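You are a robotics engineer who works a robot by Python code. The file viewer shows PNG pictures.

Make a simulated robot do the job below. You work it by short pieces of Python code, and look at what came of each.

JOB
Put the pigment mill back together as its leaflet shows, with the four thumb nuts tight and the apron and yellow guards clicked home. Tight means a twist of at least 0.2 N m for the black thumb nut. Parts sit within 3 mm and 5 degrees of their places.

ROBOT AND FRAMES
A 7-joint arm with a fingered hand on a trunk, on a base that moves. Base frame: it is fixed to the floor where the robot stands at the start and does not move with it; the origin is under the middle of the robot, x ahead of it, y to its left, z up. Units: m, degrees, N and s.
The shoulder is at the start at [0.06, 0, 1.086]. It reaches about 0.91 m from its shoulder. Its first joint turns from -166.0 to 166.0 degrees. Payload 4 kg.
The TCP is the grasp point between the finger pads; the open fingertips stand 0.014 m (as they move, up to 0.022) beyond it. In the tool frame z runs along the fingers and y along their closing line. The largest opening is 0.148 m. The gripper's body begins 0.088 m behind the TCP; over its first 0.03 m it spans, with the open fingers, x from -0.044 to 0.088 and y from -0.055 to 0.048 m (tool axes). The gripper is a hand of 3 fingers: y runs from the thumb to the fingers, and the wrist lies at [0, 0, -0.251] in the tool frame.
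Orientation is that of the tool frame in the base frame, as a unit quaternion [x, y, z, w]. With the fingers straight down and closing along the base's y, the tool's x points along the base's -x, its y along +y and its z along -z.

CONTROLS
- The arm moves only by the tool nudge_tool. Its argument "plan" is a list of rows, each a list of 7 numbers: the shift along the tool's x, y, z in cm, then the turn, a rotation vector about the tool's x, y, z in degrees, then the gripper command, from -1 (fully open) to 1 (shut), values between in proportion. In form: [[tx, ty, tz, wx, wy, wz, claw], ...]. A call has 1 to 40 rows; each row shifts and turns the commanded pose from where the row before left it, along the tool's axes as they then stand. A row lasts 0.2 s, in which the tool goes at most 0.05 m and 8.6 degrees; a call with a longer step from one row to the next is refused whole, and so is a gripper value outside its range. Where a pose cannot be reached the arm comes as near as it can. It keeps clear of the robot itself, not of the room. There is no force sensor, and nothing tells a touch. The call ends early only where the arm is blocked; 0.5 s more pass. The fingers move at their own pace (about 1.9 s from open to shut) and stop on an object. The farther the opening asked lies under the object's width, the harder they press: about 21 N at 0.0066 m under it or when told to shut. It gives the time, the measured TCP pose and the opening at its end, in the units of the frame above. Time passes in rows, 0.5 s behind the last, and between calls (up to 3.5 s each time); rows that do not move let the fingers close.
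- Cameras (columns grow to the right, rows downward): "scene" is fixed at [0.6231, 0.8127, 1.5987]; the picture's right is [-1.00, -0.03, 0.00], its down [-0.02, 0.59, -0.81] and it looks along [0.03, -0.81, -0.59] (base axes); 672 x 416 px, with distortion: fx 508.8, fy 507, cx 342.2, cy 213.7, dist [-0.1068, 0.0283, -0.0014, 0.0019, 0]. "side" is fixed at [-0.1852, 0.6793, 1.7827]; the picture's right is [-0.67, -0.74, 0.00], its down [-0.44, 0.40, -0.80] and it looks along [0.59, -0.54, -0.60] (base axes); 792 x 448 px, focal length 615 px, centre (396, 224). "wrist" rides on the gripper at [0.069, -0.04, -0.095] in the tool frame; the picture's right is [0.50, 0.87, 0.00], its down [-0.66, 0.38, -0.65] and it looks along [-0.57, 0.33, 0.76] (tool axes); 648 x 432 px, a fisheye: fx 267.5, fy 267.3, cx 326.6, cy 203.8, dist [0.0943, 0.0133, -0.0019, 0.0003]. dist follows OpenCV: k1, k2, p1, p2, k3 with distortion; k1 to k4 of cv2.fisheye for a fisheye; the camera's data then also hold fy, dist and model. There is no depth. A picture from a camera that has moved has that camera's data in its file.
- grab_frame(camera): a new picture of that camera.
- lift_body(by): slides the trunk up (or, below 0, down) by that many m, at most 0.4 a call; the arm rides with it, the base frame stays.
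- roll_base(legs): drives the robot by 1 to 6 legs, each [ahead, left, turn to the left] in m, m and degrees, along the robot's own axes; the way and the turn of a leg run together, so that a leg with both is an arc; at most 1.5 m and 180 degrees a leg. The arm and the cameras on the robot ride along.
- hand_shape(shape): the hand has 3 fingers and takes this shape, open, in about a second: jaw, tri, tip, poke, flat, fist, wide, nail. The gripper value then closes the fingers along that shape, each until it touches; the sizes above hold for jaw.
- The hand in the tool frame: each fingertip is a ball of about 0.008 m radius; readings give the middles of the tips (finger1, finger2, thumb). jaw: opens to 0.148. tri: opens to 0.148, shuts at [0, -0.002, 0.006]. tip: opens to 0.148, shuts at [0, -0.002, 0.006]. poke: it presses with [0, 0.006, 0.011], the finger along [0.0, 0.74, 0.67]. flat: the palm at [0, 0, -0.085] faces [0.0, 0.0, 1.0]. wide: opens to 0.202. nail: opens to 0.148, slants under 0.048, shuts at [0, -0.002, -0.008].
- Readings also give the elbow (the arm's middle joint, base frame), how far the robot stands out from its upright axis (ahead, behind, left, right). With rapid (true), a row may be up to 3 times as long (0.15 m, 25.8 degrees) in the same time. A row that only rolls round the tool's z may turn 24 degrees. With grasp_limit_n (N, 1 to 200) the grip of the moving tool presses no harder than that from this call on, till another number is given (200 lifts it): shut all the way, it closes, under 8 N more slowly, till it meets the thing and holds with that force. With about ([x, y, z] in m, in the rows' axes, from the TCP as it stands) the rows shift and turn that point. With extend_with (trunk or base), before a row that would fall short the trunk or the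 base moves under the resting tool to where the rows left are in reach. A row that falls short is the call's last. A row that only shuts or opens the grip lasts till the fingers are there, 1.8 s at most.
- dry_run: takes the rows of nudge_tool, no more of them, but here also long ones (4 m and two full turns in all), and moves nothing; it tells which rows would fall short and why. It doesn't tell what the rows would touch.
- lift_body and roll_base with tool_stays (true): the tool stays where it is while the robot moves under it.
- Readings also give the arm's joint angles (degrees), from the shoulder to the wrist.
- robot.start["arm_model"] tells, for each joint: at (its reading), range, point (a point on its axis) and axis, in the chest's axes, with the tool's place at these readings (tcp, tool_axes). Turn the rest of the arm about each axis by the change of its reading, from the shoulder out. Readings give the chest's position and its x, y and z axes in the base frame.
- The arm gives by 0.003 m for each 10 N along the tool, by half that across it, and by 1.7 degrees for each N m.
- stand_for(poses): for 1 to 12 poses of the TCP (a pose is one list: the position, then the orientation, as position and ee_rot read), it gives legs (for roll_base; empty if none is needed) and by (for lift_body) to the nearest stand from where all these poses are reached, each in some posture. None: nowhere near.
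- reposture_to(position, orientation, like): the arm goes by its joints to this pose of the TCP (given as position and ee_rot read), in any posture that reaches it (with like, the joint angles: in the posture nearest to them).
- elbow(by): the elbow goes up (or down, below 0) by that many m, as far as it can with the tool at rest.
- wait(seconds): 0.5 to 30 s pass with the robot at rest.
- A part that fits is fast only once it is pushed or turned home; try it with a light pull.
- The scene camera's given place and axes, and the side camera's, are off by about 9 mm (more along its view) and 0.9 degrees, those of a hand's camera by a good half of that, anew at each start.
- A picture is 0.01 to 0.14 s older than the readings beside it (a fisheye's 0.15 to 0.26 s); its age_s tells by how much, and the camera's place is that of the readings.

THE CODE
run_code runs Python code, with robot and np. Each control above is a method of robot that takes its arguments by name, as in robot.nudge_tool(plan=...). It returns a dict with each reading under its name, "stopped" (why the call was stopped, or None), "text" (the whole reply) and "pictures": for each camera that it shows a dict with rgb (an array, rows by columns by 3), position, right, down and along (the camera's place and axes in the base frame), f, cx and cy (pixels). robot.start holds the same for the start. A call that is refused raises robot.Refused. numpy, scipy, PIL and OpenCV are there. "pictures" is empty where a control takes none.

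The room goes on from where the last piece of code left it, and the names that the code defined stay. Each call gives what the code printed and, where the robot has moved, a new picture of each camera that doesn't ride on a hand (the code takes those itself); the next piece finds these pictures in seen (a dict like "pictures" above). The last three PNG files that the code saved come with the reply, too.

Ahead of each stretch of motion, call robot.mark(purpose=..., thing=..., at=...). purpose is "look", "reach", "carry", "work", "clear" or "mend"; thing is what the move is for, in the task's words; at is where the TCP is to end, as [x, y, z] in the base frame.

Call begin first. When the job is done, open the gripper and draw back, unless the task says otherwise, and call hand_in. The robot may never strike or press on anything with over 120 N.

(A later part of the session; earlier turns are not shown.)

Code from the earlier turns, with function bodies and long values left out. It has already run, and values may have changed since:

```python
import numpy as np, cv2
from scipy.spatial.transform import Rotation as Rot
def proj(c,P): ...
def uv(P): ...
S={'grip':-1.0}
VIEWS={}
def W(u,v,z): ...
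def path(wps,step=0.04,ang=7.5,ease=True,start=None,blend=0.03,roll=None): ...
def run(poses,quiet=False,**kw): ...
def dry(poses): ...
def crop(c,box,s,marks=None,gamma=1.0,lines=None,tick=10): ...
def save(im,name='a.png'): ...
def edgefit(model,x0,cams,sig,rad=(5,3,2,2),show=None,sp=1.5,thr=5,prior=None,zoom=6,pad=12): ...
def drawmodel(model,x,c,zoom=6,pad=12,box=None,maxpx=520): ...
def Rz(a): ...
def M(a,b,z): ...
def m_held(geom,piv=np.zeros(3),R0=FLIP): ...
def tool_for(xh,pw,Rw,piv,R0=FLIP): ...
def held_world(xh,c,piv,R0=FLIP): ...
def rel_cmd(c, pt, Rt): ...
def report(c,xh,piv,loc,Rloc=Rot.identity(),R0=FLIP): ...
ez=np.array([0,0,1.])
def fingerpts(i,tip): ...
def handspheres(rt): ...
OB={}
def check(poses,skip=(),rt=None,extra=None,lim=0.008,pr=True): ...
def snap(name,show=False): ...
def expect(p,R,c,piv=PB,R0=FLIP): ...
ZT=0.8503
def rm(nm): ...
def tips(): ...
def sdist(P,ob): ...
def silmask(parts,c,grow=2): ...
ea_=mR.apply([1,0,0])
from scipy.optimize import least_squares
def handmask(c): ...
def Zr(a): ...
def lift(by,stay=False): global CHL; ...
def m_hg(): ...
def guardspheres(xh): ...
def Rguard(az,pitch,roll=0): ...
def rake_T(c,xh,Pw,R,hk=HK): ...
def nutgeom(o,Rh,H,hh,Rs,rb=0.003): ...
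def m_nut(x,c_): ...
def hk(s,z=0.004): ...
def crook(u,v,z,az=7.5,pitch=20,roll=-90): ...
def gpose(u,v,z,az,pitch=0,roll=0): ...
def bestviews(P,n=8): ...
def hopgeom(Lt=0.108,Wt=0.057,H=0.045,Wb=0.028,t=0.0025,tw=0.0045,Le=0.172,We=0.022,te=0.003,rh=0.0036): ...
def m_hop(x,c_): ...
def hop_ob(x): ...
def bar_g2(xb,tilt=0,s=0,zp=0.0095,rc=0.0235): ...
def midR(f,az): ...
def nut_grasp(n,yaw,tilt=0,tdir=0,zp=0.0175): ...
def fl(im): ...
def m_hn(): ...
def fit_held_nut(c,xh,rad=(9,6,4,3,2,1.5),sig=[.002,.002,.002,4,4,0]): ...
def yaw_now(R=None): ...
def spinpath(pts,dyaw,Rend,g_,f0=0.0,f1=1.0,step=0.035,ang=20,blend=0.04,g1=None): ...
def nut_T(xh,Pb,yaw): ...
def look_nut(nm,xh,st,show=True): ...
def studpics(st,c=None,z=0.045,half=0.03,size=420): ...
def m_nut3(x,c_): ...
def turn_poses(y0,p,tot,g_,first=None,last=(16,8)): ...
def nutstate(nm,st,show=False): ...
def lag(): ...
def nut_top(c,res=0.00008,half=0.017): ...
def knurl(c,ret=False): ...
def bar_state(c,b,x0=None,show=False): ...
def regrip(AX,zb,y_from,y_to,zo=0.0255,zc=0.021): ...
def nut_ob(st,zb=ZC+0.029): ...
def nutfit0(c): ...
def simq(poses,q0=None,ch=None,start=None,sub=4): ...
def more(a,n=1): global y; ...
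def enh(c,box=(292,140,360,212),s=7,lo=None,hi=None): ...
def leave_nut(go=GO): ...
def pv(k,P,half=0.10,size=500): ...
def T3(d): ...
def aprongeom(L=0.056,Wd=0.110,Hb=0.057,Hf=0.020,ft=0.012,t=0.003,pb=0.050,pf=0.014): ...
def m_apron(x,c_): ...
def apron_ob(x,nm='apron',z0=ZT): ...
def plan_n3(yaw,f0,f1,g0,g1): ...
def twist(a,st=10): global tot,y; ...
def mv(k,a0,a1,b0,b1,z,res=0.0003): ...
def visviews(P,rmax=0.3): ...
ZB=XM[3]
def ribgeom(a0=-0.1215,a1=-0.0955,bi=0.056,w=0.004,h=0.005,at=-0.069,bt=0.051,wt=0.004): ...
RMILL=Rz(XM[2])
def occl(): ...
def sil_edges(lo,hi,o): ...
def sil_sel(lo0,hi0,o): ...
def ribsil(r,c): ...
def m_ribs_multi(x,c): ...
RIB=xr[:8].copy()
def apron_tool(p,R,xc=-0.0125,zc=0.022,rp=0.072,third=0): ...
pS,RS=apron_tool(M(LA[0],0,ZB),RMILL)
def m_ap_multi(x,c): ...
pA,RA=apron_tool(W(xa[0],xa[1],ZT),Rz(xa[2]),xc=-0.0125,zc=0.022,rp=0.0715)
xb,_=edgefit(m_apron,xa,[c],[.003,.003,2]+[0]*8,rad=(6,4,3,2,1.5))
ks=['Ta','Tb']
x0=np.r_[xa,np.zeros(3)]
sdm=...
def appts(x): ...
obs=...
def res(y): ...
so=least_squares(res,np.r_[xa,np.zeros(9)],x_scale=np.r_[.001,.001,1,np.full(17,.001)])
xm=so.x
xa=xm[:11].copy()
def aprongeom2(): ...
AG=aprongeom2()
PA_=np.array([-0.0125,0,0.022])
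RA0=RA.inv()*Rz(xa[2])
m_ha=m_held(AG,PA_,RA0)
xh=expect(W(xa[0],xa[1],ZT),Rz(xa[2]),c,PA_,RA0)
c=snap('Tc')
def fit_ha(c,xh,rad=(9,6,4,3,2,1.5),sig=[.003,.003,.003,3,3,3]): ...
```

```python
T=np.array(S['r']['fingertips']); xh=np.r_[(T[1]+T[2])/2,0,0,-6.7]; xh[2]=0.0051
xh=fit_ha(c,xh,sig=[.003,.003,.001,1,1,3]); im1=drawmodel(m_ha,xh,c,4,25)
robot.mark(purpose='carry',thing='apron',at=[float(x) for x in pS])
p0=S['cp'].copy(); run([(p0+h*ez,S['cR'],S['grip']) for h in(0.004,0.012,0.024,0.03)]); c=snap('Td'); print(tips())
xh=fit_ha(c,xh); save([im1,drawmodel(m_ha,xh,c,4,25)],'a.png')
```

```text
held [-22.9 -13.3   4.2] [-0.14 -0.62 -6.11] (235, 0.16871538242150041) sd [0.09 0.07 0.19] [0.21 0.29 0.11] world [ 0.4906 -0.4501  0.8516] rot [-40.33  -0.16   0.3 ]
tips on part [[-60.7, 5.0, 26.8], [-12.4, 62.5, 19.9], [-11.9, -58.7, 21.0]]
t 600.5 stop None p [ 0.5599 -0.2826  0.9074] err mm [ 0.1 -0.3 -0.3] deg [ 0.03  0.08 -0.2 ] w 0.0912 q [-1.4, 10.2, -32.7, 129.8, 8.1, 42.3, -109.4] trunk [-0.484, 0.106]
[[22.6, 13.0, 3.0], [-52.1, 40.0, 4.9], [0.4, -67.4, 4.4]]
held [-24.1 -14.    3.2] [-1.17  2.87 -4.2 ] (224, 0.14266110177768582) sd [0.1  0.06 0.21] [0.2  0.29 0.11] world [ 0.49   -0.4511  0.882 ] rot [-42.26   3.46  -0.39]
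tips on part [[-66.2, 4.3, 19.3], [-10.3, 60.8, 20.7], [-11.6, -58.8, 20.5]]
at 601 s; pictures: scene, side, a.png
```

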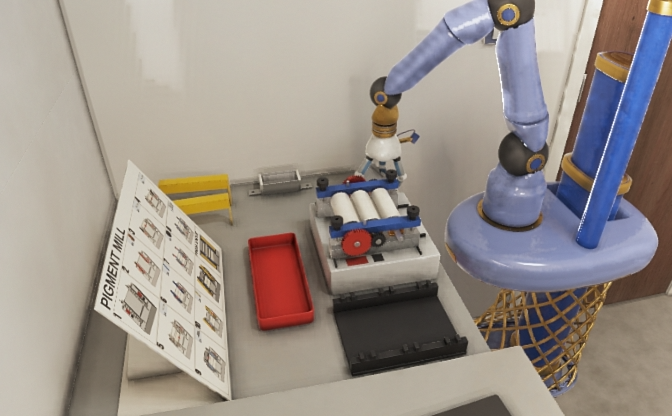

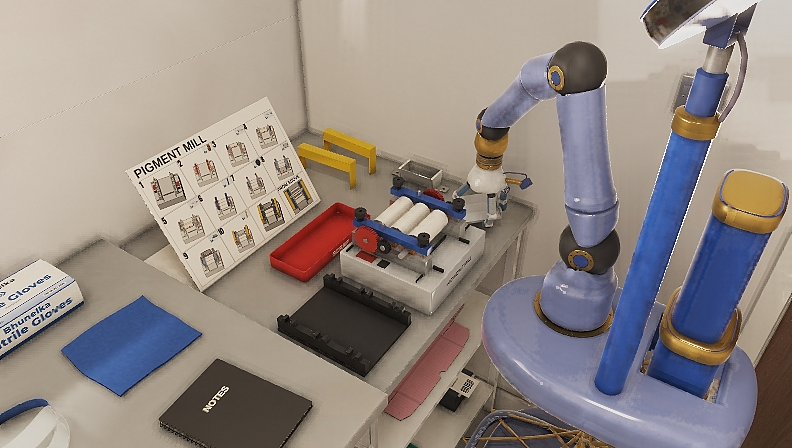

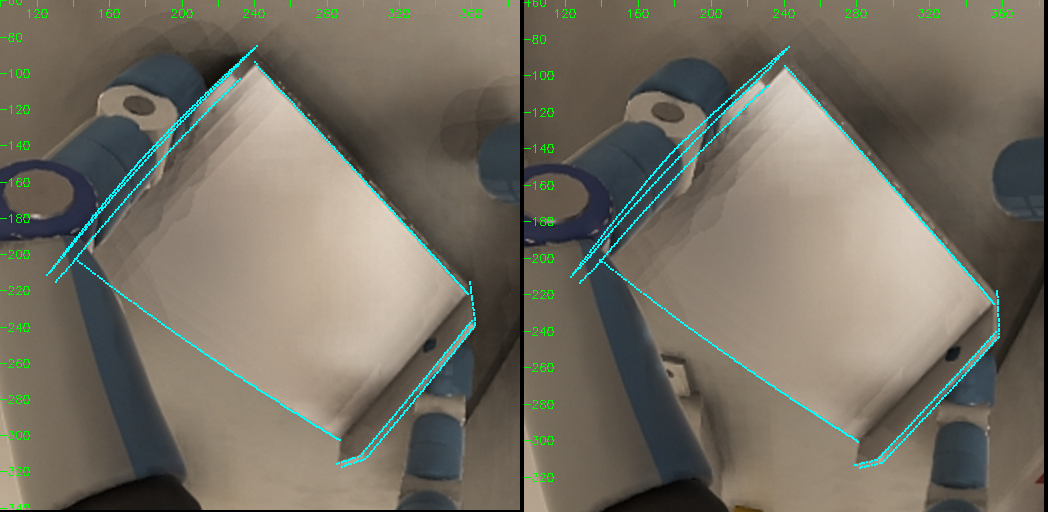

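```python
def apronspheres(xh):
    R=Rot.from_rotvec(xh[3:],degrees=True)*RA0; L,Wd,Hb,Hf=xa[3:7]; r=0.002
    P=[[x_,y_,z_] for x_ in np.linspace(-L/2+r,L/2-r,8) for y_ in np.linspace(-Wd/2+r,Wd/2-r,12) for z_ in (r,)]+[[L/2-r,y_,z_] for y_ in np.linspace(-Wd/2+r,Wd/2-r,12) for z_ in np.linspace(r,0.046,10)]
    P+=[[x_,s*(Wd/2-r),z_] for s in(-1,1) for x_ in np.linspace(-L/2+r,L/2-r,8) for z_ in np.linspace(r,min(Hb,Hf+(Hb-Hf)*(x_+L/2)/0.046)-r,6)]
    return R.apply(np.array(P)-PA_)+xh[:3],np.full(len(P),r)
rm('apron'); LA=np.array([-0.097,0,0])
pS,RS=tool_for(xh,M(LA[0]-0.005,0,ZB+0.028),RMILL,PA_,RA0); print(uv(pS))
g=S['grip']; p0=S['cp'].copy(); zt=1.062
pm=np.r_[p0[:2]+(pS-p0)[:2]*0.1,zt]; Rm=S['cR']
ps=path([(np.r_[p0[:2],0.99],S['cR'],g),(pm,Rm,g),(np.r_[pS[:2],zt],RS,g),(pS,RS,g)],step=0.035,ang=7,blend=0.04)
check(ps,rt=[0.026,0.067,0.067],extra=apronspheres(xh),lim=0.015); Q,E,e=simq(ps,sub=2); print(len(ps),np.round(Q[-1]),E[:,1].min(),e,np.round(Q.max(0)))
d=dry(ps); print(d if not isinstance(d,dict) else d.get('text'))
```

```text
[ 0.4176 -0.2347  0.9722]
clearance mm {'cheekL': (5.5, 13), 'studNL': (13.5, 13), 'cheekR': (7.1, 13), 'seatR2': (7.0, 13), 'barLs': (0.1, 13), 'barRs': (10.1, 12), 'NFR': (7.7, 11), 'NFL': (1.7, 13)}
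14 [ -21.  -16.  -12.  142.   -5.   51. -102.] -0.30444748699850327 8.340621211164345e-07 [ -2.   8. -11. 142.   6.  70. -95.]
dry: every row is in reach
fingertips at the last pose, as now bent (base frame): [[0.439, -0.119, 0.967], [0.479, -0.05, 0.969], [0.509, -0.166, 0.968]]
every row is in reach
fingertips at the last pose, as now bent (base frame): [[0.439, -0.119, 0.967], [0.479, -0.05, 0.969], [0.509, -0.166, 0.968]]
at 601 s; pictures: scene, side
```

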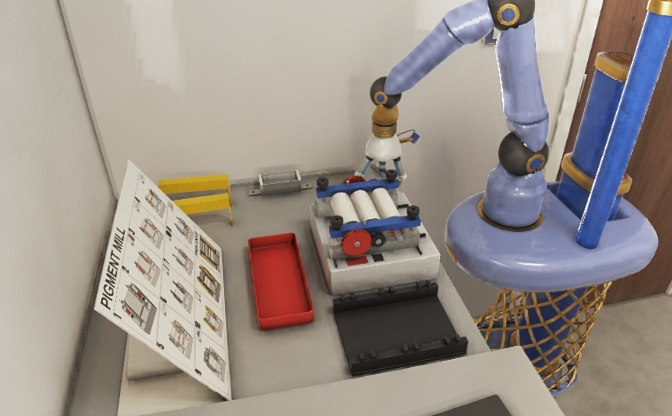

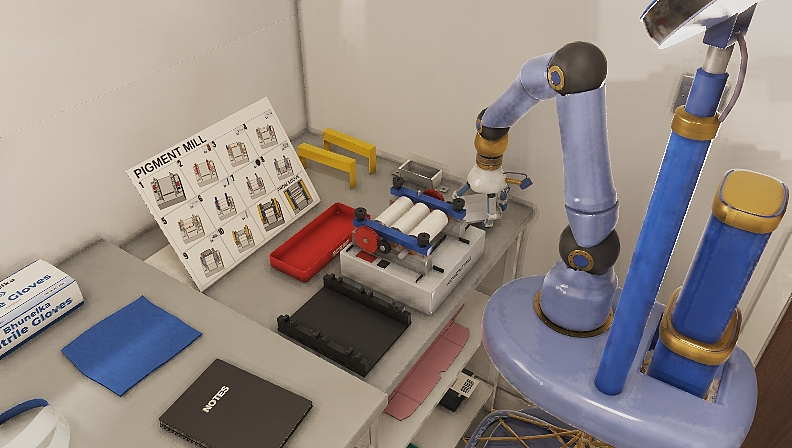

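```python
def check_tips(poses,extra=None,lim=0.015,skip=(),T=None):
    T=np.array(S['r']['fingertips']) if T is None else T; o=[]
    for i in range(3): o+=fingerpts(i,T[i])
    P,r_=handspheres(0.02); P=np.vstack([[p for p,_ in o],P[-9:]]); r_=np.r_[[r for _,r in o],r_[-9:]]
    if extra is not None: P=np.vstack([P,extra[0]]); r_=np.r_[r_,extra[1]]
    best={}; prev=None
    for i,(p,R,g_) in enumerate(poses):
        for pp,RR in ([(p,R)] if prev is None else [((p+prev[0])/2,Rot.concatenate([R,prev[1]]).mean()),(p,R)]):
            Pw=pp+RR.apply(P)
            for k,ob in OB.items():
                if k in skip: continue
                v=(sdist(Pw,ob)-r_).min()
                if v<best.get(k,(9,))[0]: best[k]=(v,i)
        prev=(p,R)
    print('clearance mm',{k:(round(float(v[0])*1000,1),v[1]) for k,v in best.items() if v[0]<lim}); return min(v[0] for v in best.values())
ps=path([(np.r_[p0[:2],0.99],S['cR'],g),(pm,Rm,g),(np.r_[pS[:2]-0.008*ea_[:2],zt],RS,g),(pS+0.02*ez-0.003*ea_,RS,g),(pS,RS,g)],step=0.032,ang=6,blend=0.04)
if check_tips(ps,apronspheres(xh))>0.003:
    run(ps+[ps[-1]]*2); c=snap('Te'); print(tips()); xh=fit_ha(c,xh)
    def m_ribs(x,c): return [(ribsil(RIB,c),occl(),M(x[0],x[1],ZB+x[2]),RMILL*Zr(x[3]))]
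    save([c['rgb'],drawmodel(lambda x,c_:m_ha(xh,c_)+m_ribs(np.zeros(4),c_),None,c,4,25,maxpx=900)],'a.png')
```

```text
clearance mm {'cheekL': (7.1, 15), 'cheekR': (7.1, 15), 'seatR2': (7.0, 15), 'barLs': (5.2, 15), 'barRs': (10.1, 14), 'NFR': (8.8, 13), 'NFL': (7.2, 15)}
t 604.6 stop None p [ 0.4646 -0.1138  0.9716] err mm [-0.7 -0.1 -0.6] deg [ 0.03 -0.1  -0.2 ] w 0.0936 q [-21.3, -15.9, -12.0, 141.6, -4.6, 50.9, -102.0] trunk [-0.484, 0.106]
[[23.1, 13.0, 1.7], [-52.3, 39.4, 5.2], [0.2, -66.9, 5.7]]
held [-26.1 -14.8   3.9] [-1.65  5.06 -0.83] (253, 0.23879895319658573) sd [0.12 0.06 0.32] [0.3  0.44 0.12] world [ 0.4586 -0.2381  0.9475] rot [-3.59  2.11 -0.55]
tips on part [[-69.0, 0.7, 19.1], [-15.6, 60.2, 21.5], [-10.2, -58.3, 19.4]]
at 605 s; pictures: scene, side, a.png
```

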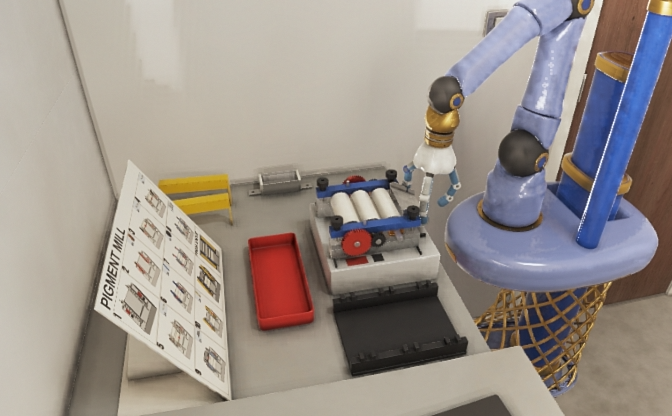

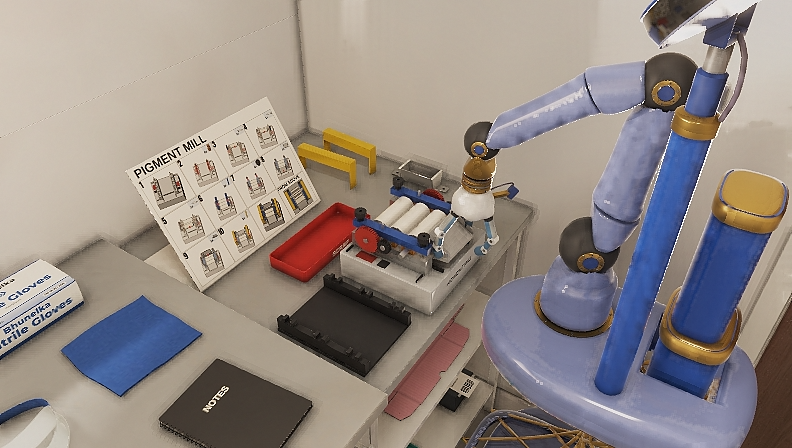

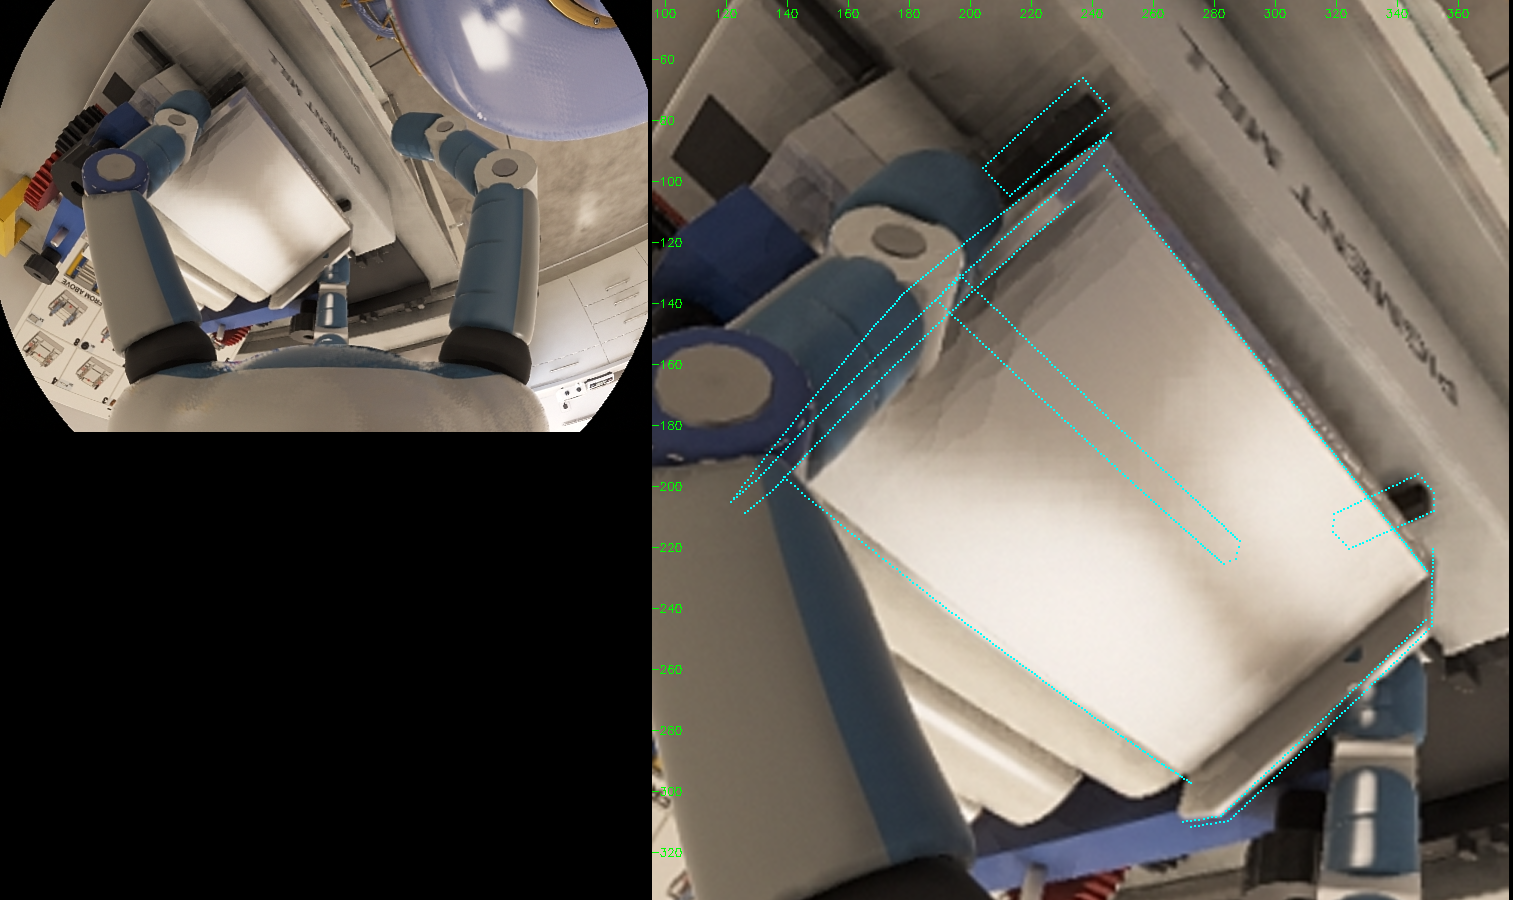

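```python
c=snap('Tf'); print(tips()); xh=fit_ha(c,xh,rad=(4,3,2,1.5))
def fit_ribs(c,parts,x0=np.zeros(4),model=None,sig=[.002,.002,.0005,0.2]):
    c.pop('hm',None); hm=handmask(c); c['hm']=hm&~silmask(parts,c,1); x,sd=edgefit(model or m_ribs,x0,[c],sig,rad=(7,5,4,3,2),sp=1,thr=15); c['hm']=hm
    c['mill']=(M(x[0],x[1],ZB+x[2]),RMILL*Zr(x[3])); print('ribs',np.round(x[:3]*1000,2),round(x[3],2),np.round(sd[:3]*1000,2),edgefit.q); return x
xrb=fit_ribs(c,m_ha(xh,c)); report(c,xh,PA_,LA,R0=RA0)
mdl=lambda x,c_:m_ha(xh,c_)+m_ribs(xrb,c_)
save([drawmodel(mdl,None,c,8,box=(190,55,270,135),maxpx=640),crop(c,(190,55,270,135),8,gamma=0.6),drawmodel(mdl,None,c,8,box=(255,185,375,325),maxpx=640)],'a.png')
```

```text
[[23.1, 13.0, 1.7], [-52.3, 39.4, 5.2], [0.2, -66.9, 5.7]]
held [-26.1 -14.9   3.5] [-3.57  7.89 -0.92] (248, 0.13918912249301102) sd [0.11 0.06 0.26] [0.22 0.29 0.12] world [ 0.4572 -0.2379  0.9473] rot [-3.47  5.51 -0.25]
tips on part [[-68.7, 0.8, 15.3], [-15.4, 60.2, 20.6], [-10.2, -58.2, 19.3]]
ribs [ 0.82 -0.17  0.49] 0.07 [0.17 0.22 0.27] (78, 0.1421619880125468)
part vs seat mm [-6.51 -0.22 26.27] deg [-0.08  5.52 -3.53]
at 605 s; pictures: a.png
```

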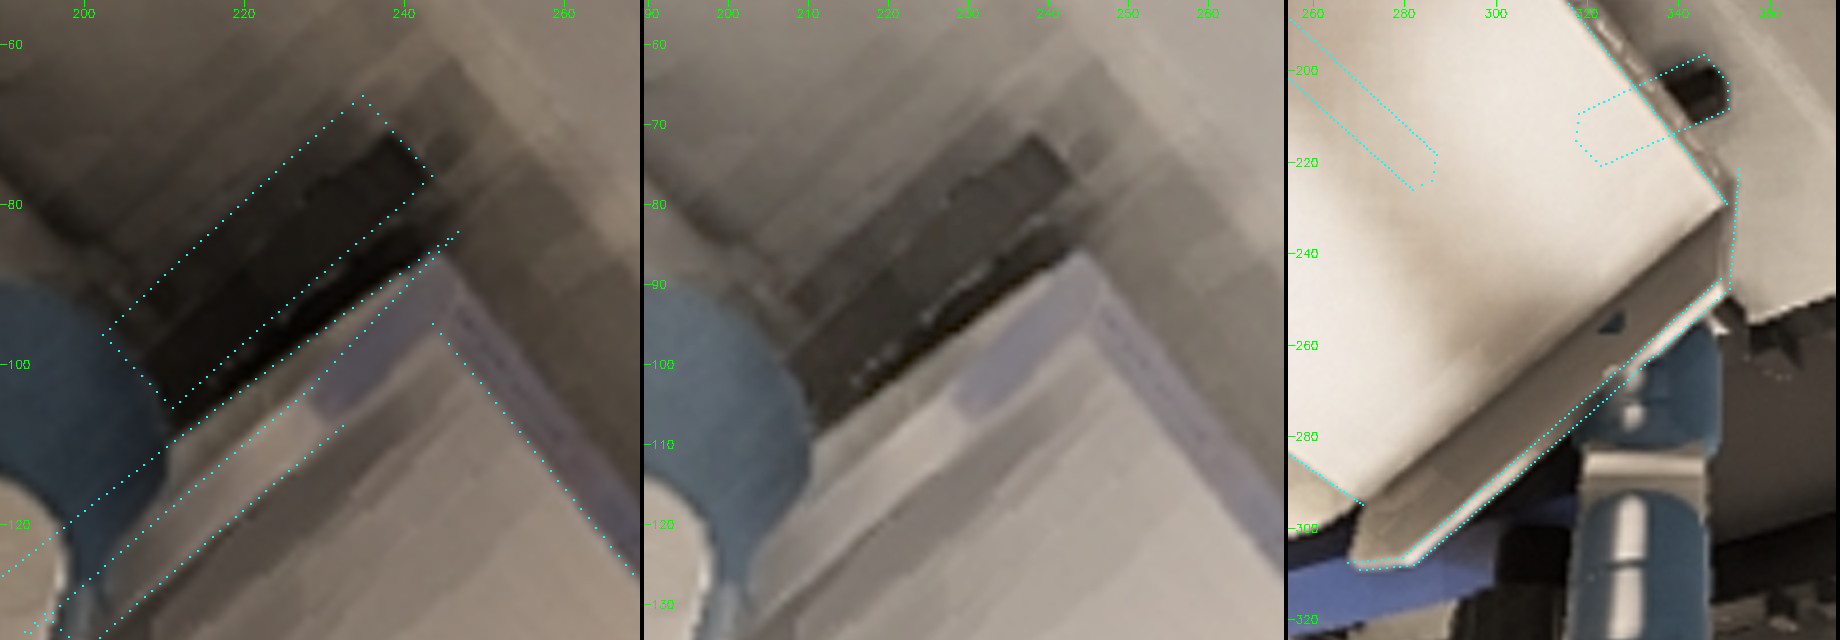

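```python
RIB[2]=0.0553; RIB[3]=0.0048; RIB0=list(RIB)
ob={'nbf':(244.5,86),'ntf_o':(227.5,104.3),'ntf_i':(230.5,108.5),'npf':(244,95.5),'fpf':(349.5,228.5),'ftf_o':(351,246),'fk_o':(282,307.5),'ftb_o':(269,308.3),'fpb':(270,295)}
def ptfit(c,ob,xh):
    d=appts(xa)
    def res(y):
        p,R=held_world(y,c,PA_,RA0); return np.concatenate([(proj(c,p+R.apply(d[k]))[0]-q) for k,q in ob.items()])
    so=least_squares(res,xh,x_scale=[.001]*3+[1]*3); print(np.round(so.fun,1)); return so.x
xh2=ptfit(c,ob,xh); print(np.round(xh2[:3]*1000,1),xh2[3:]); report(c,xh2,PA_,LA,R0=RA0)
L,Wd=xa[3:5]; AG[0].append((np.array([-L/2,-Wd/2,0]),np.array([-L/2,Wd/2,0])))
xh3=fit_ha(c,xh2,rad=(3,2,1.5)); report(c,xh3,PA_,LA,R0=RA0)
save([drawmodel(m_ha,xh2,c,4,20,maxpx=800),drawmodel(m_ha,xh3,c,4,20,maxpx=800)],'a.png')
```

```text
[ 1.  -0.9 -0.1 -0.4  0.8 -0.  -1.6  0.7 -0.2  0.  -1.2  0.9 -0.3 -0.1  1.   0.3  0.7 -0.4]
[-27.5 -15.2   5.1] [-3.8457  7.33   -1.435 ]
part vs seat mm [-4.89  0.42 24.83] deg [ 0.4   5.15 -3.  ]
held [-26.1 -14.9   3.5] [-3.79  7.98 -0.99] (286, 0.15023984373809762) sd [0.11 0.06 0.26] [0.23 0.29 0.13] world [ 0.4572 -0.2378  0.9472] rot [-3.39  5.7  -0.11]
tips on part [[-68.7, 0.9, 15.1], [-15.4, 60.3, 20.4], [-10.3, -58.2, 19.5]]
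part vs seat mm [-6.58 -0.16 26.22] deg [ 0.07  5.7  -3.45]
at 605 s; pictures: a.png
```

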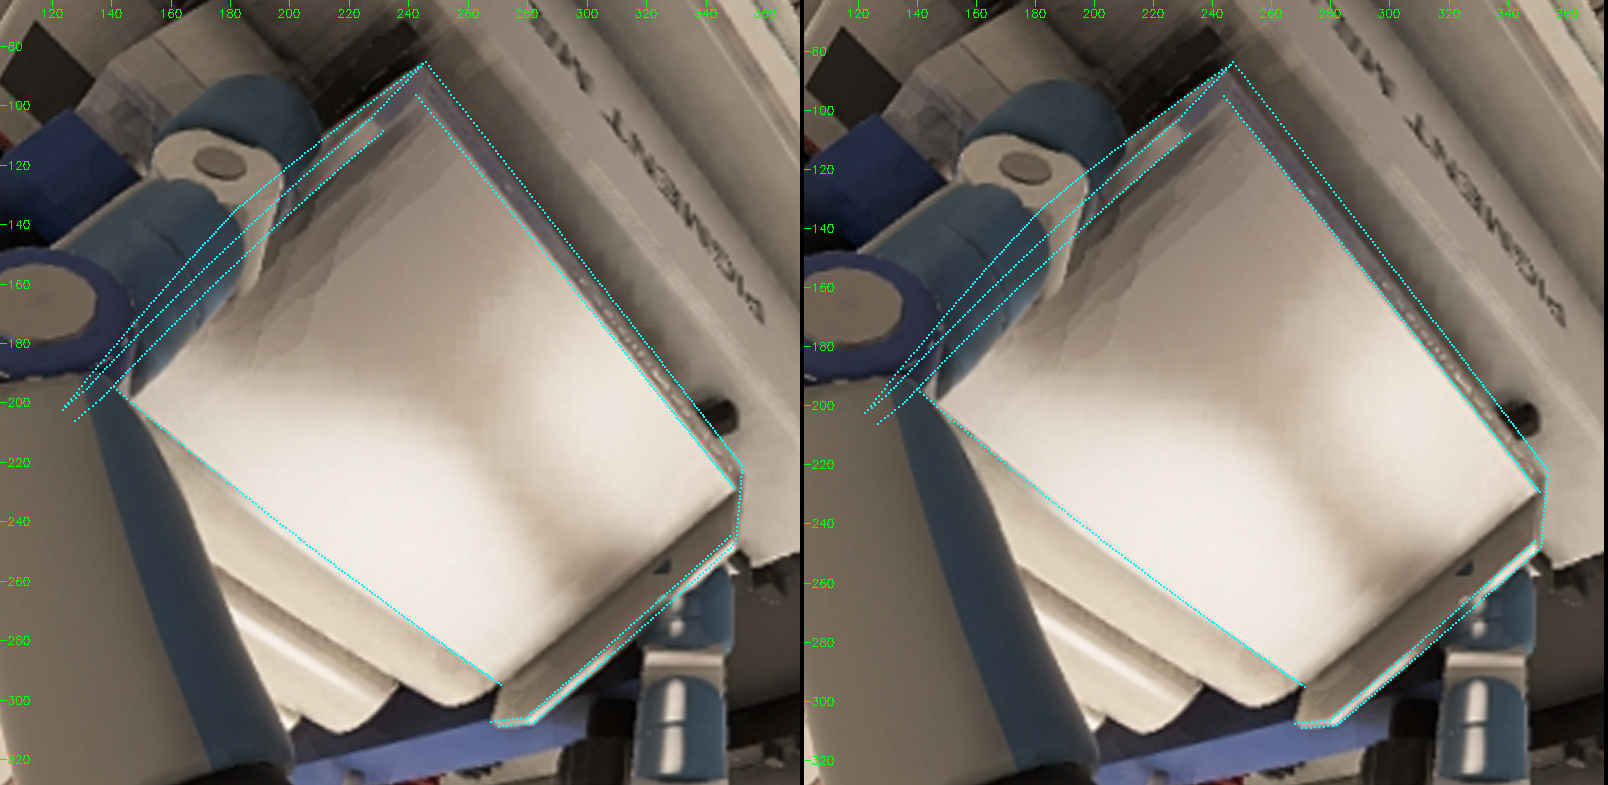

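```python
xh=(xh2+xh3)/2
mp,mR=c['mill']; pt,Rt=tool_for(xh,mp+mR.apply(LA+[-0.003,0,0.0115]),mR,PA_,RA0); pc,Rc=rel_cmd(c,pt,Rt)
ps=path([(pc,Rc,S['grip'])],step=0.008,ang=3); check_tips(ps,apronspheres(xh)); Q,E,e=simq(ps,sub=2); print(np.round(Q[-1]),e,np.round(E[-1],3))
dry(ps)
if Q[:,3].max()<146 and e<1e-4:
    run(ps+[ps[-1]]*2); c=snap('Tg'); print(tips()); xh=fit_ha(c,xh,rad=(6,4,3,2,1.5)); xrb=fit_ribs(c,m_ha(xh,c),xrb); report(c,xh,PA_,LA,R0=RA0)
    save([drawmodel(mdl,None,c,4,20,maxpx=800),crop(c,(190,55,270,135),8,gamma=0.6)],'a.png')
```

```text
clearance mm {'base': (11.9, 3), 'cheekL': (7.4, 3), 'cheekR': (5.6, 0), 'seatR2': (1.7, 0), 'barLs': (5.2, 0), 'barRs': (8.0, 3), 'NFR': (7.3, 0), 'NFL': (7.7, 0), 'rib0': (6.2, 3), 'rib1': (5.9, 3), 'rib2': (6.4, 3)}
[ -21.  -18.  -12.  147.   -7.   42. -104.] 0.0013899052350109847 [ 0.117 -0.296  1.382]
dry: every row is in reach
fingertips at the last pose, as now bent (base frame): [[0.441, -0.122, 0.948], [0.477, -0.05, 0.953], [0.512, -0.164, 0.953]]
at 605 s; pictures: scene, side
```

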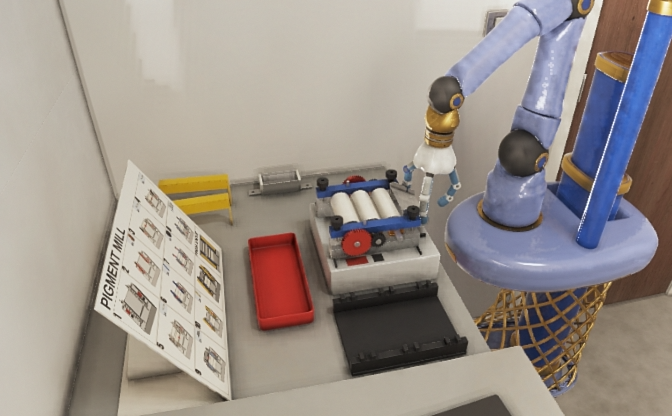

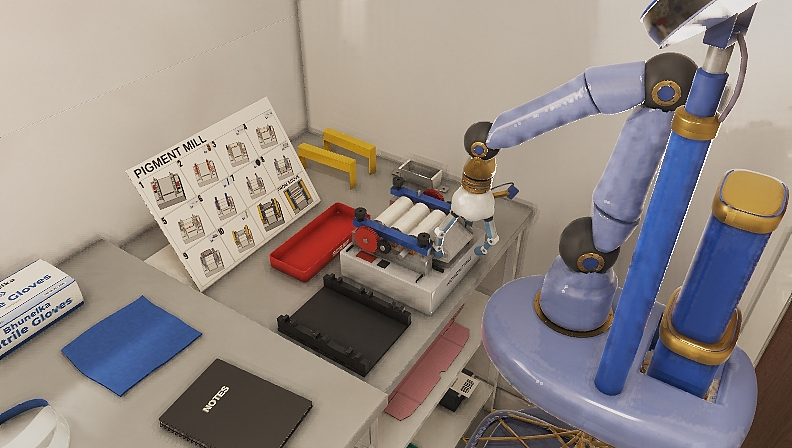

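```python
pt,Rt=tool_for(xh,mp+mR.apply(LA+[-0.004,0,0.022]),mR,PA_,RA0); pc,Rc=rel_cmd(c,pt,Rt)
ps=path([(pc,Rc,S['grip'])],step=0.008,ang=3.5); Q,E,e=simq(ps,sub=2); print(np.round(Q[-1],1),e)
if Q[:,3].max()<146.8:
    run(ps); lift(-0.05,True)
    c=snap('Tg'); print(tips()); xh=fit_ha(c,xh,rad=(6,4,3,2,1.5)); xrb=fit_ribs(c,m_ha(xh,c),xrb); report(c,xh,PA_,LA,R0=RA0)
    save([drawmodel(mdl,None,c,4,20,maxpx=800),crop(c,(190,55,270,135),8,gamma=0.6)],'a.png')
```

```text
[ -21.2  -19.3  -11.5  146.3   -7.2   44.4 -103.1] 3.67177347663892e-07
t 605.7 stop None p [ 0.4665 -0.1142  0.9642] err mm [ 1.1  2.  -0.5] deg [-0.05 -0.03 -0.04] w 0.0924 q [-21.3, -19.3, -11.4, 146.2, -7.2, 44.5, -102.8] trunk [-0.484, 0.106]
t 607.2 stop None p [ 0.4655 -0.1158  0.9649] err mm [0.1 0.4 0.2] deg [-0.03 -0.03 -0.25] w 0.0968 q [-22.8, -24.2, -11.4, 140.0, -7.5, 55.6, -102.0] trunk [-0.434, 0.156]
[0.1846, -0.2242, 1.0021] [ 0.1837 -0.224   0.9995]
[[35.5, 20.9, 5.9], [-56.9, 38.5, 5.7], [0.4, -68.6, 4.9]]
held [-25.5 -14.4   8.2] [-0.39  3.55 -2.58] (307, 0.16353894296844904) sd [0.08 0.06 0.22] [0.25 0.31 0.1 ] world [ 0.4614 -0.2377  0.9409] rot [ 1.42 -5.16 -1.2 ]
tips on part [[-82.9, 3.6, 20.4], [-8.8, 61.3, 26.2], [-11.0, -60.1, 24.0]]
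ribs [1.1  0.49 0.69] 0.06 [0.31 0.25 0.49] (54, 0.12027297628796732)
part vs seat mm [-2.67 -0.69 19.68] deg [-1.14 -5.17  1.31]
at 607 s; pictures: scene, side, a.png
```

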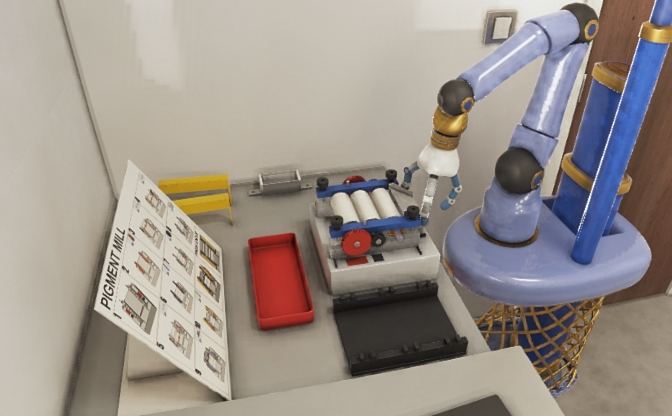

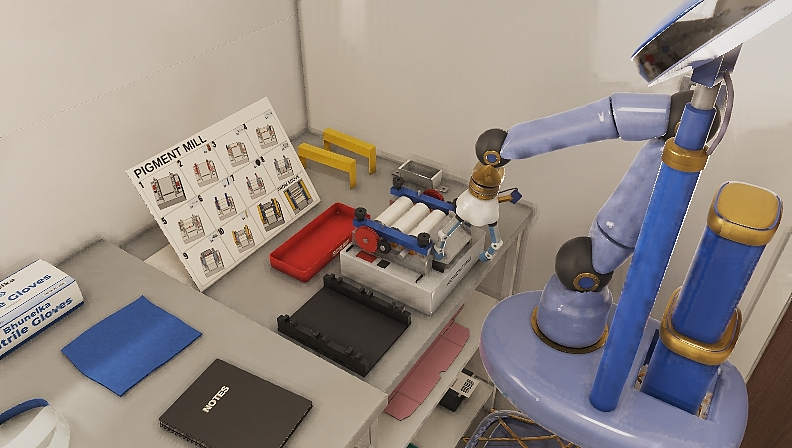

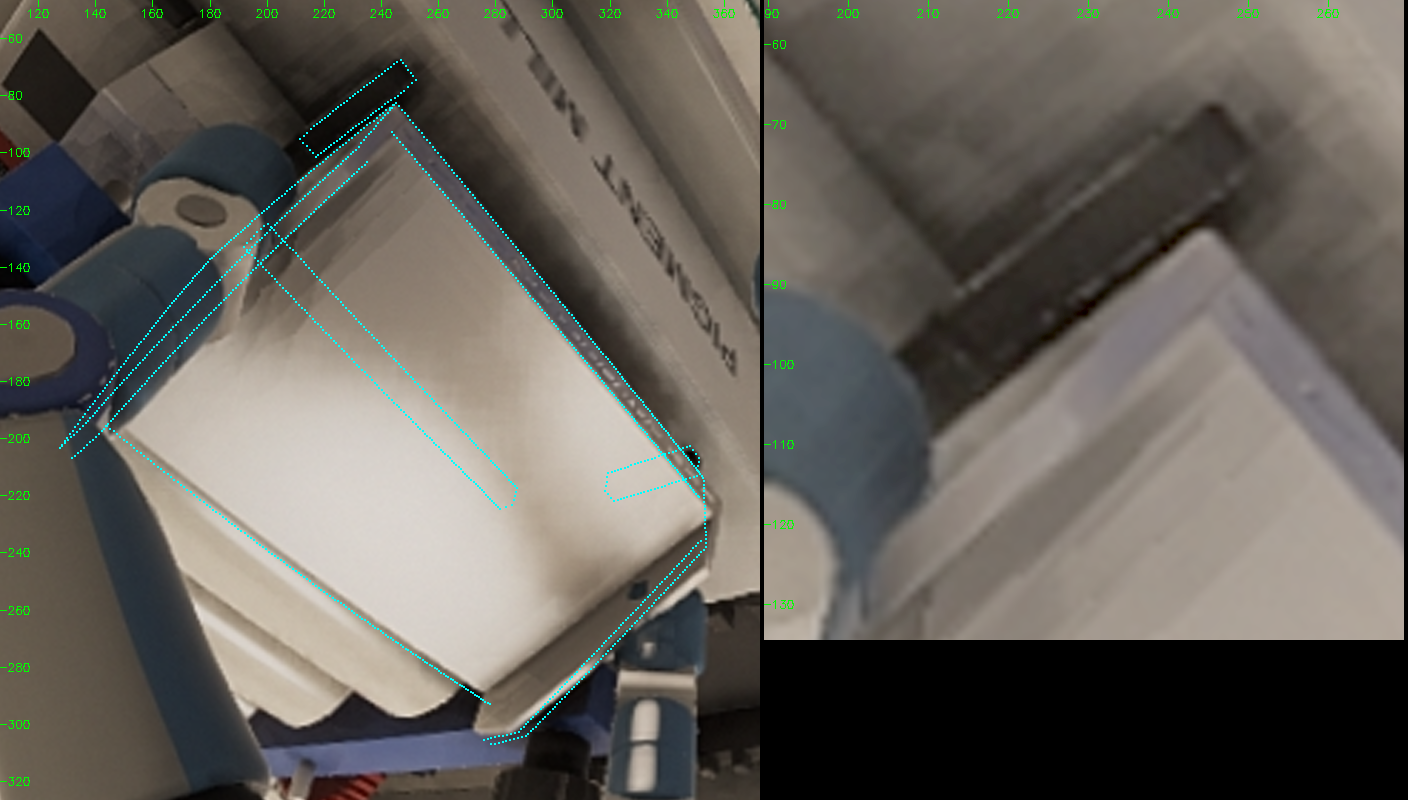

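```python
ob={'nbf':(244.5,83),'ntf_o':(225.3,104.5),'ntf_i':(228.5,108.5),'npf':(244.5,94),'fpf':(355,226),'ftf_o':(355.5,247),'fk_o':(286,303.5),'ftb_o':(273,303.5),'fpb':(275,289)}
xh2=ptfit(c,ob,xh); print(np.round(xh2[:3]*1000,1),xh2[3:]); report(c,xh2,PA_,LA,R0=RA0)
xh3=fit_ha(c,xh2,rad=(3,2,1.5)); report(c,xh3,PA_,LA,R0=RA0)
save([drawmodel(m_ha,xh2,c,4,20,maxpx=800),drawmodel(m_ha,xh3,c,4,20,maxpx=800)],'a.png'); print(S['r']['text'][:600])
```

```text
[ 1.6 -0.9 -0.1 -0.2  0.9  0.4 -2.3  0.5  0.4  0.8 -0.7 -1.  -0.9 -0.2  0.9  0.   0.2  0.6]
[-25.1 -14.3   3.9] [-5.3003 12.3839 -2.8649]
part vs seat mm [-7.6  -0.88 21.67] deg [-1.16  4.94  1.62]
held [-25.  -14.3   3.2] [-5.26 13.65 -3.49] (285, 0.23865294344604232) sd [0.1  0.05 0.2 ] [0.17 0.24 0.11] world [ 0.4558 -0.238   0.9434] rot [ 2.17  6.06 -1.74]
tips on part [[-79.4, 5.3, 2.0], [-6.9, 61.5, 22.8], [-10.7, -59.9, 18.8]]
part vs seat mm [-8.25 -1.05 22.19] deg [-1.85  6.02  2.2 ]
t: 607.2
position: [0.4655, -0.1158, 0.9649]
ee_rot: [-0.369, 0.926, -0.006, 0.074]
width: 0.0968
shape: jaw
fingertips: [[0.0355, 0.0209, 0.0059], [-0.0569, 0.0385, 0.0057], [0.0004, -0.0686, 0.0049]]
joint angles: [-22.8, -24.2, -11.4, 140.0, -7.5, 55.6, -102.0]
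elbow: [0.165, -0.2819, 1.3257]
trunk travel left (down, up): [-0.434, 0.156]
robot x, y, heading: [0.1863, -0.2239, 15.8]
stands out: [0.347, 0.32, 0.321, 0.283]
chest position: [0.1846, -0.2242, 1.0021]
chest axes: [[0.9623, 0.2719, 0.0], [-0.2719, 0.9623, 0.0], [0.0, 0.0, 1.0]]
at 607 s; pictures: a.png
```

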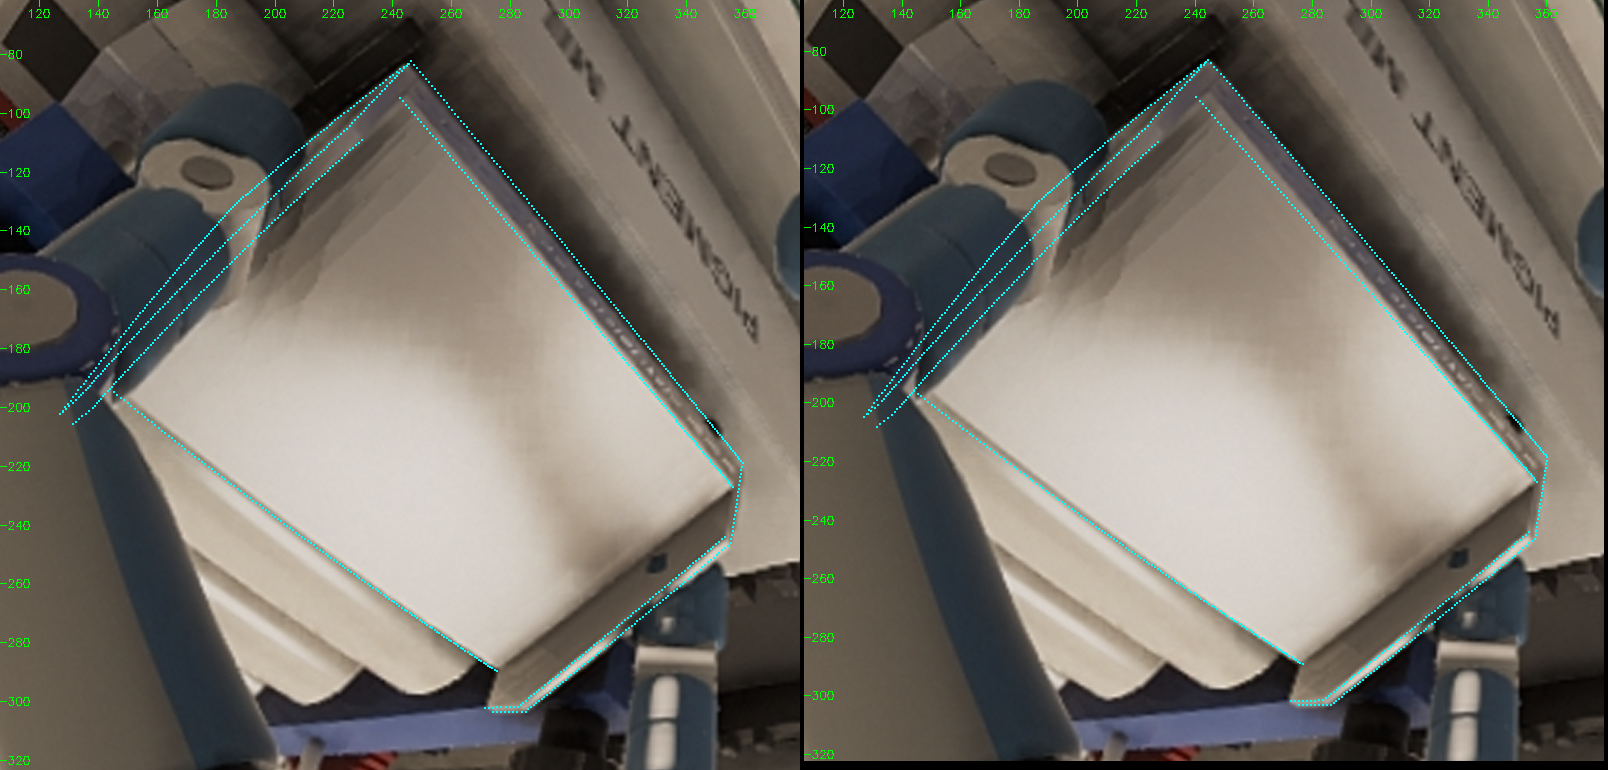

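```python
xh=(xh2*2+xh3)/3
mp,mR=c['mill']; p,R=held_world(xh,c,PA_,RA0); piv=np.array([-0.009,0,0.021]); pw=p+R.apply(piv); e=(mR.inv()*R).as_euler('ZYX',degrees=True); print(e,mR.inv().apply(pw-mp))
dR=mR*Rot.from_euler('ZYX',[0,e[1]-1.5,e[2]*0.4],degrees=True)*R.inv(); tgt=mp+mR.apply([-0.109,0,0.021+0.0105])
pt=tgt+dR.apply(c['P']-pw); Rt=dR*c['Rt']; pc,Rc=rel_cmd(c,pt,Rt)
ps=path([(pc,Rc,1.0)],step=0.008,ang=3); check_tips([(pt,Rt,1)],apronspheres(xh)); ps=[(p_,R_,1.0) for p_,R_,_ in ps]
run(ps+[ps[-1]]); c=snap('Th'); print(tips()); xh=fit_ha(c,xh,rad=(4,3,2,1.5)); xrb=fit_ribs(c,m_ha(xh,c),xrb); report(c,xh,PA_,LA,R0=RA0)
save([drawmodel(mdl,None,c,4,20,maxpx=800),crop(c,(190,55,270,135),8,gamma=0.6),crop(c,(260,190,380,320),5,gamma=0.8)],'a.png')
```

```text
[ 1.7557  5.3214 -1.3088] [-0.1118 -0.0007  0.0436]
clearance mm {'base': (8.4, 0), 'cheekL': (2.4, 0), 'cheekR': (5.5, 0), 'seatR2': (2.9, 0), 'barLs': (3.2, 0), 'barRs': (8.5, 0), 'NFR': (10.0, 0), 'NFL': (7.7, 0), 'rib0': (4.1, 0), 'rib1': (5.2, 0), 'rib2': (5.2, 0)}
t 608.4 stop None p [ 0.4673 -0.1137  0.9513] err mm [-0.4  0.2 -0.5] deg [-0.    0.07  0.03] w 0.0891 q [-22.3, -23.9, -11.4, 142.5, -7.5, 51.2, -100.3] trunk [-0.434, 0.156]
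[[19.2, 10.7, 1.4], [-51.9, 39.0, 4.6], [0.4, -66.5, 5.6]]
held [-25.2 -13.4   7.5] [-5.46 10.21 -5.11] (299, 0.3152831053182639) sd [0.11 0.06 0.26] [0.2  0.36 0.12] world [ 0.4603 -0.2354  0.9265] rot [2.37 1.56 0.7 ]
tips on part [[-63.0, 3.5, 17.8], [-10.5, 58.8, 25.1], [-14.0, -58.9, 23.8]]
ribs [0.06 0.82 0.72] 0.08 [0.38 0.36 0.49] (52, 0.07525033983733365)
part vs seat mm [-2.68  1.32  5.29] deg [0.67 1.57 2.28]
at 608 s; pictures: scene, side
```

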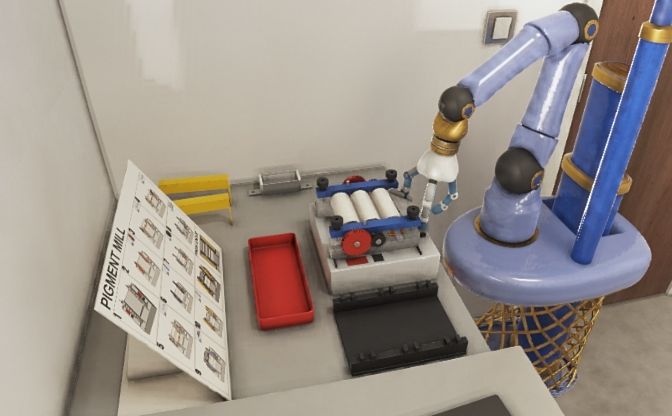

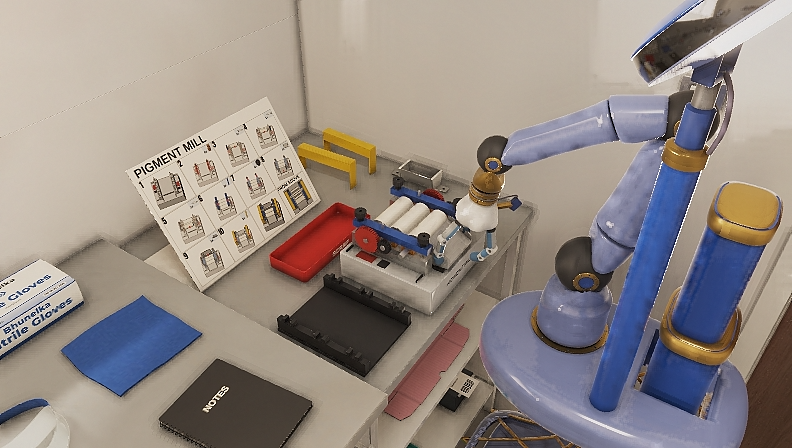

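```python
save([drawmodel(mdl,None,c,4,20,maxpx=800),crop(c,(190,55,270,135),8,gamma=0.6),crop(c,(260,190,380,320),5,gamma=0.8)],'c.png')
```

```text
at 608 s; pictures: none, as the robot has not moved
```

```python
save([drawmodel(mdl,None,c,4,20,maxpx=800),crop(c,(190,55,270,135),8,gamma=0.6)],'a.png'); save([crop(c,(260,190,380,320),6,gamma=0.8),crop(c,(110,140,230,260),6,gamma=0.8)],'b.png')
```

```text
at 608 s; pictures: a.png, b.png
```

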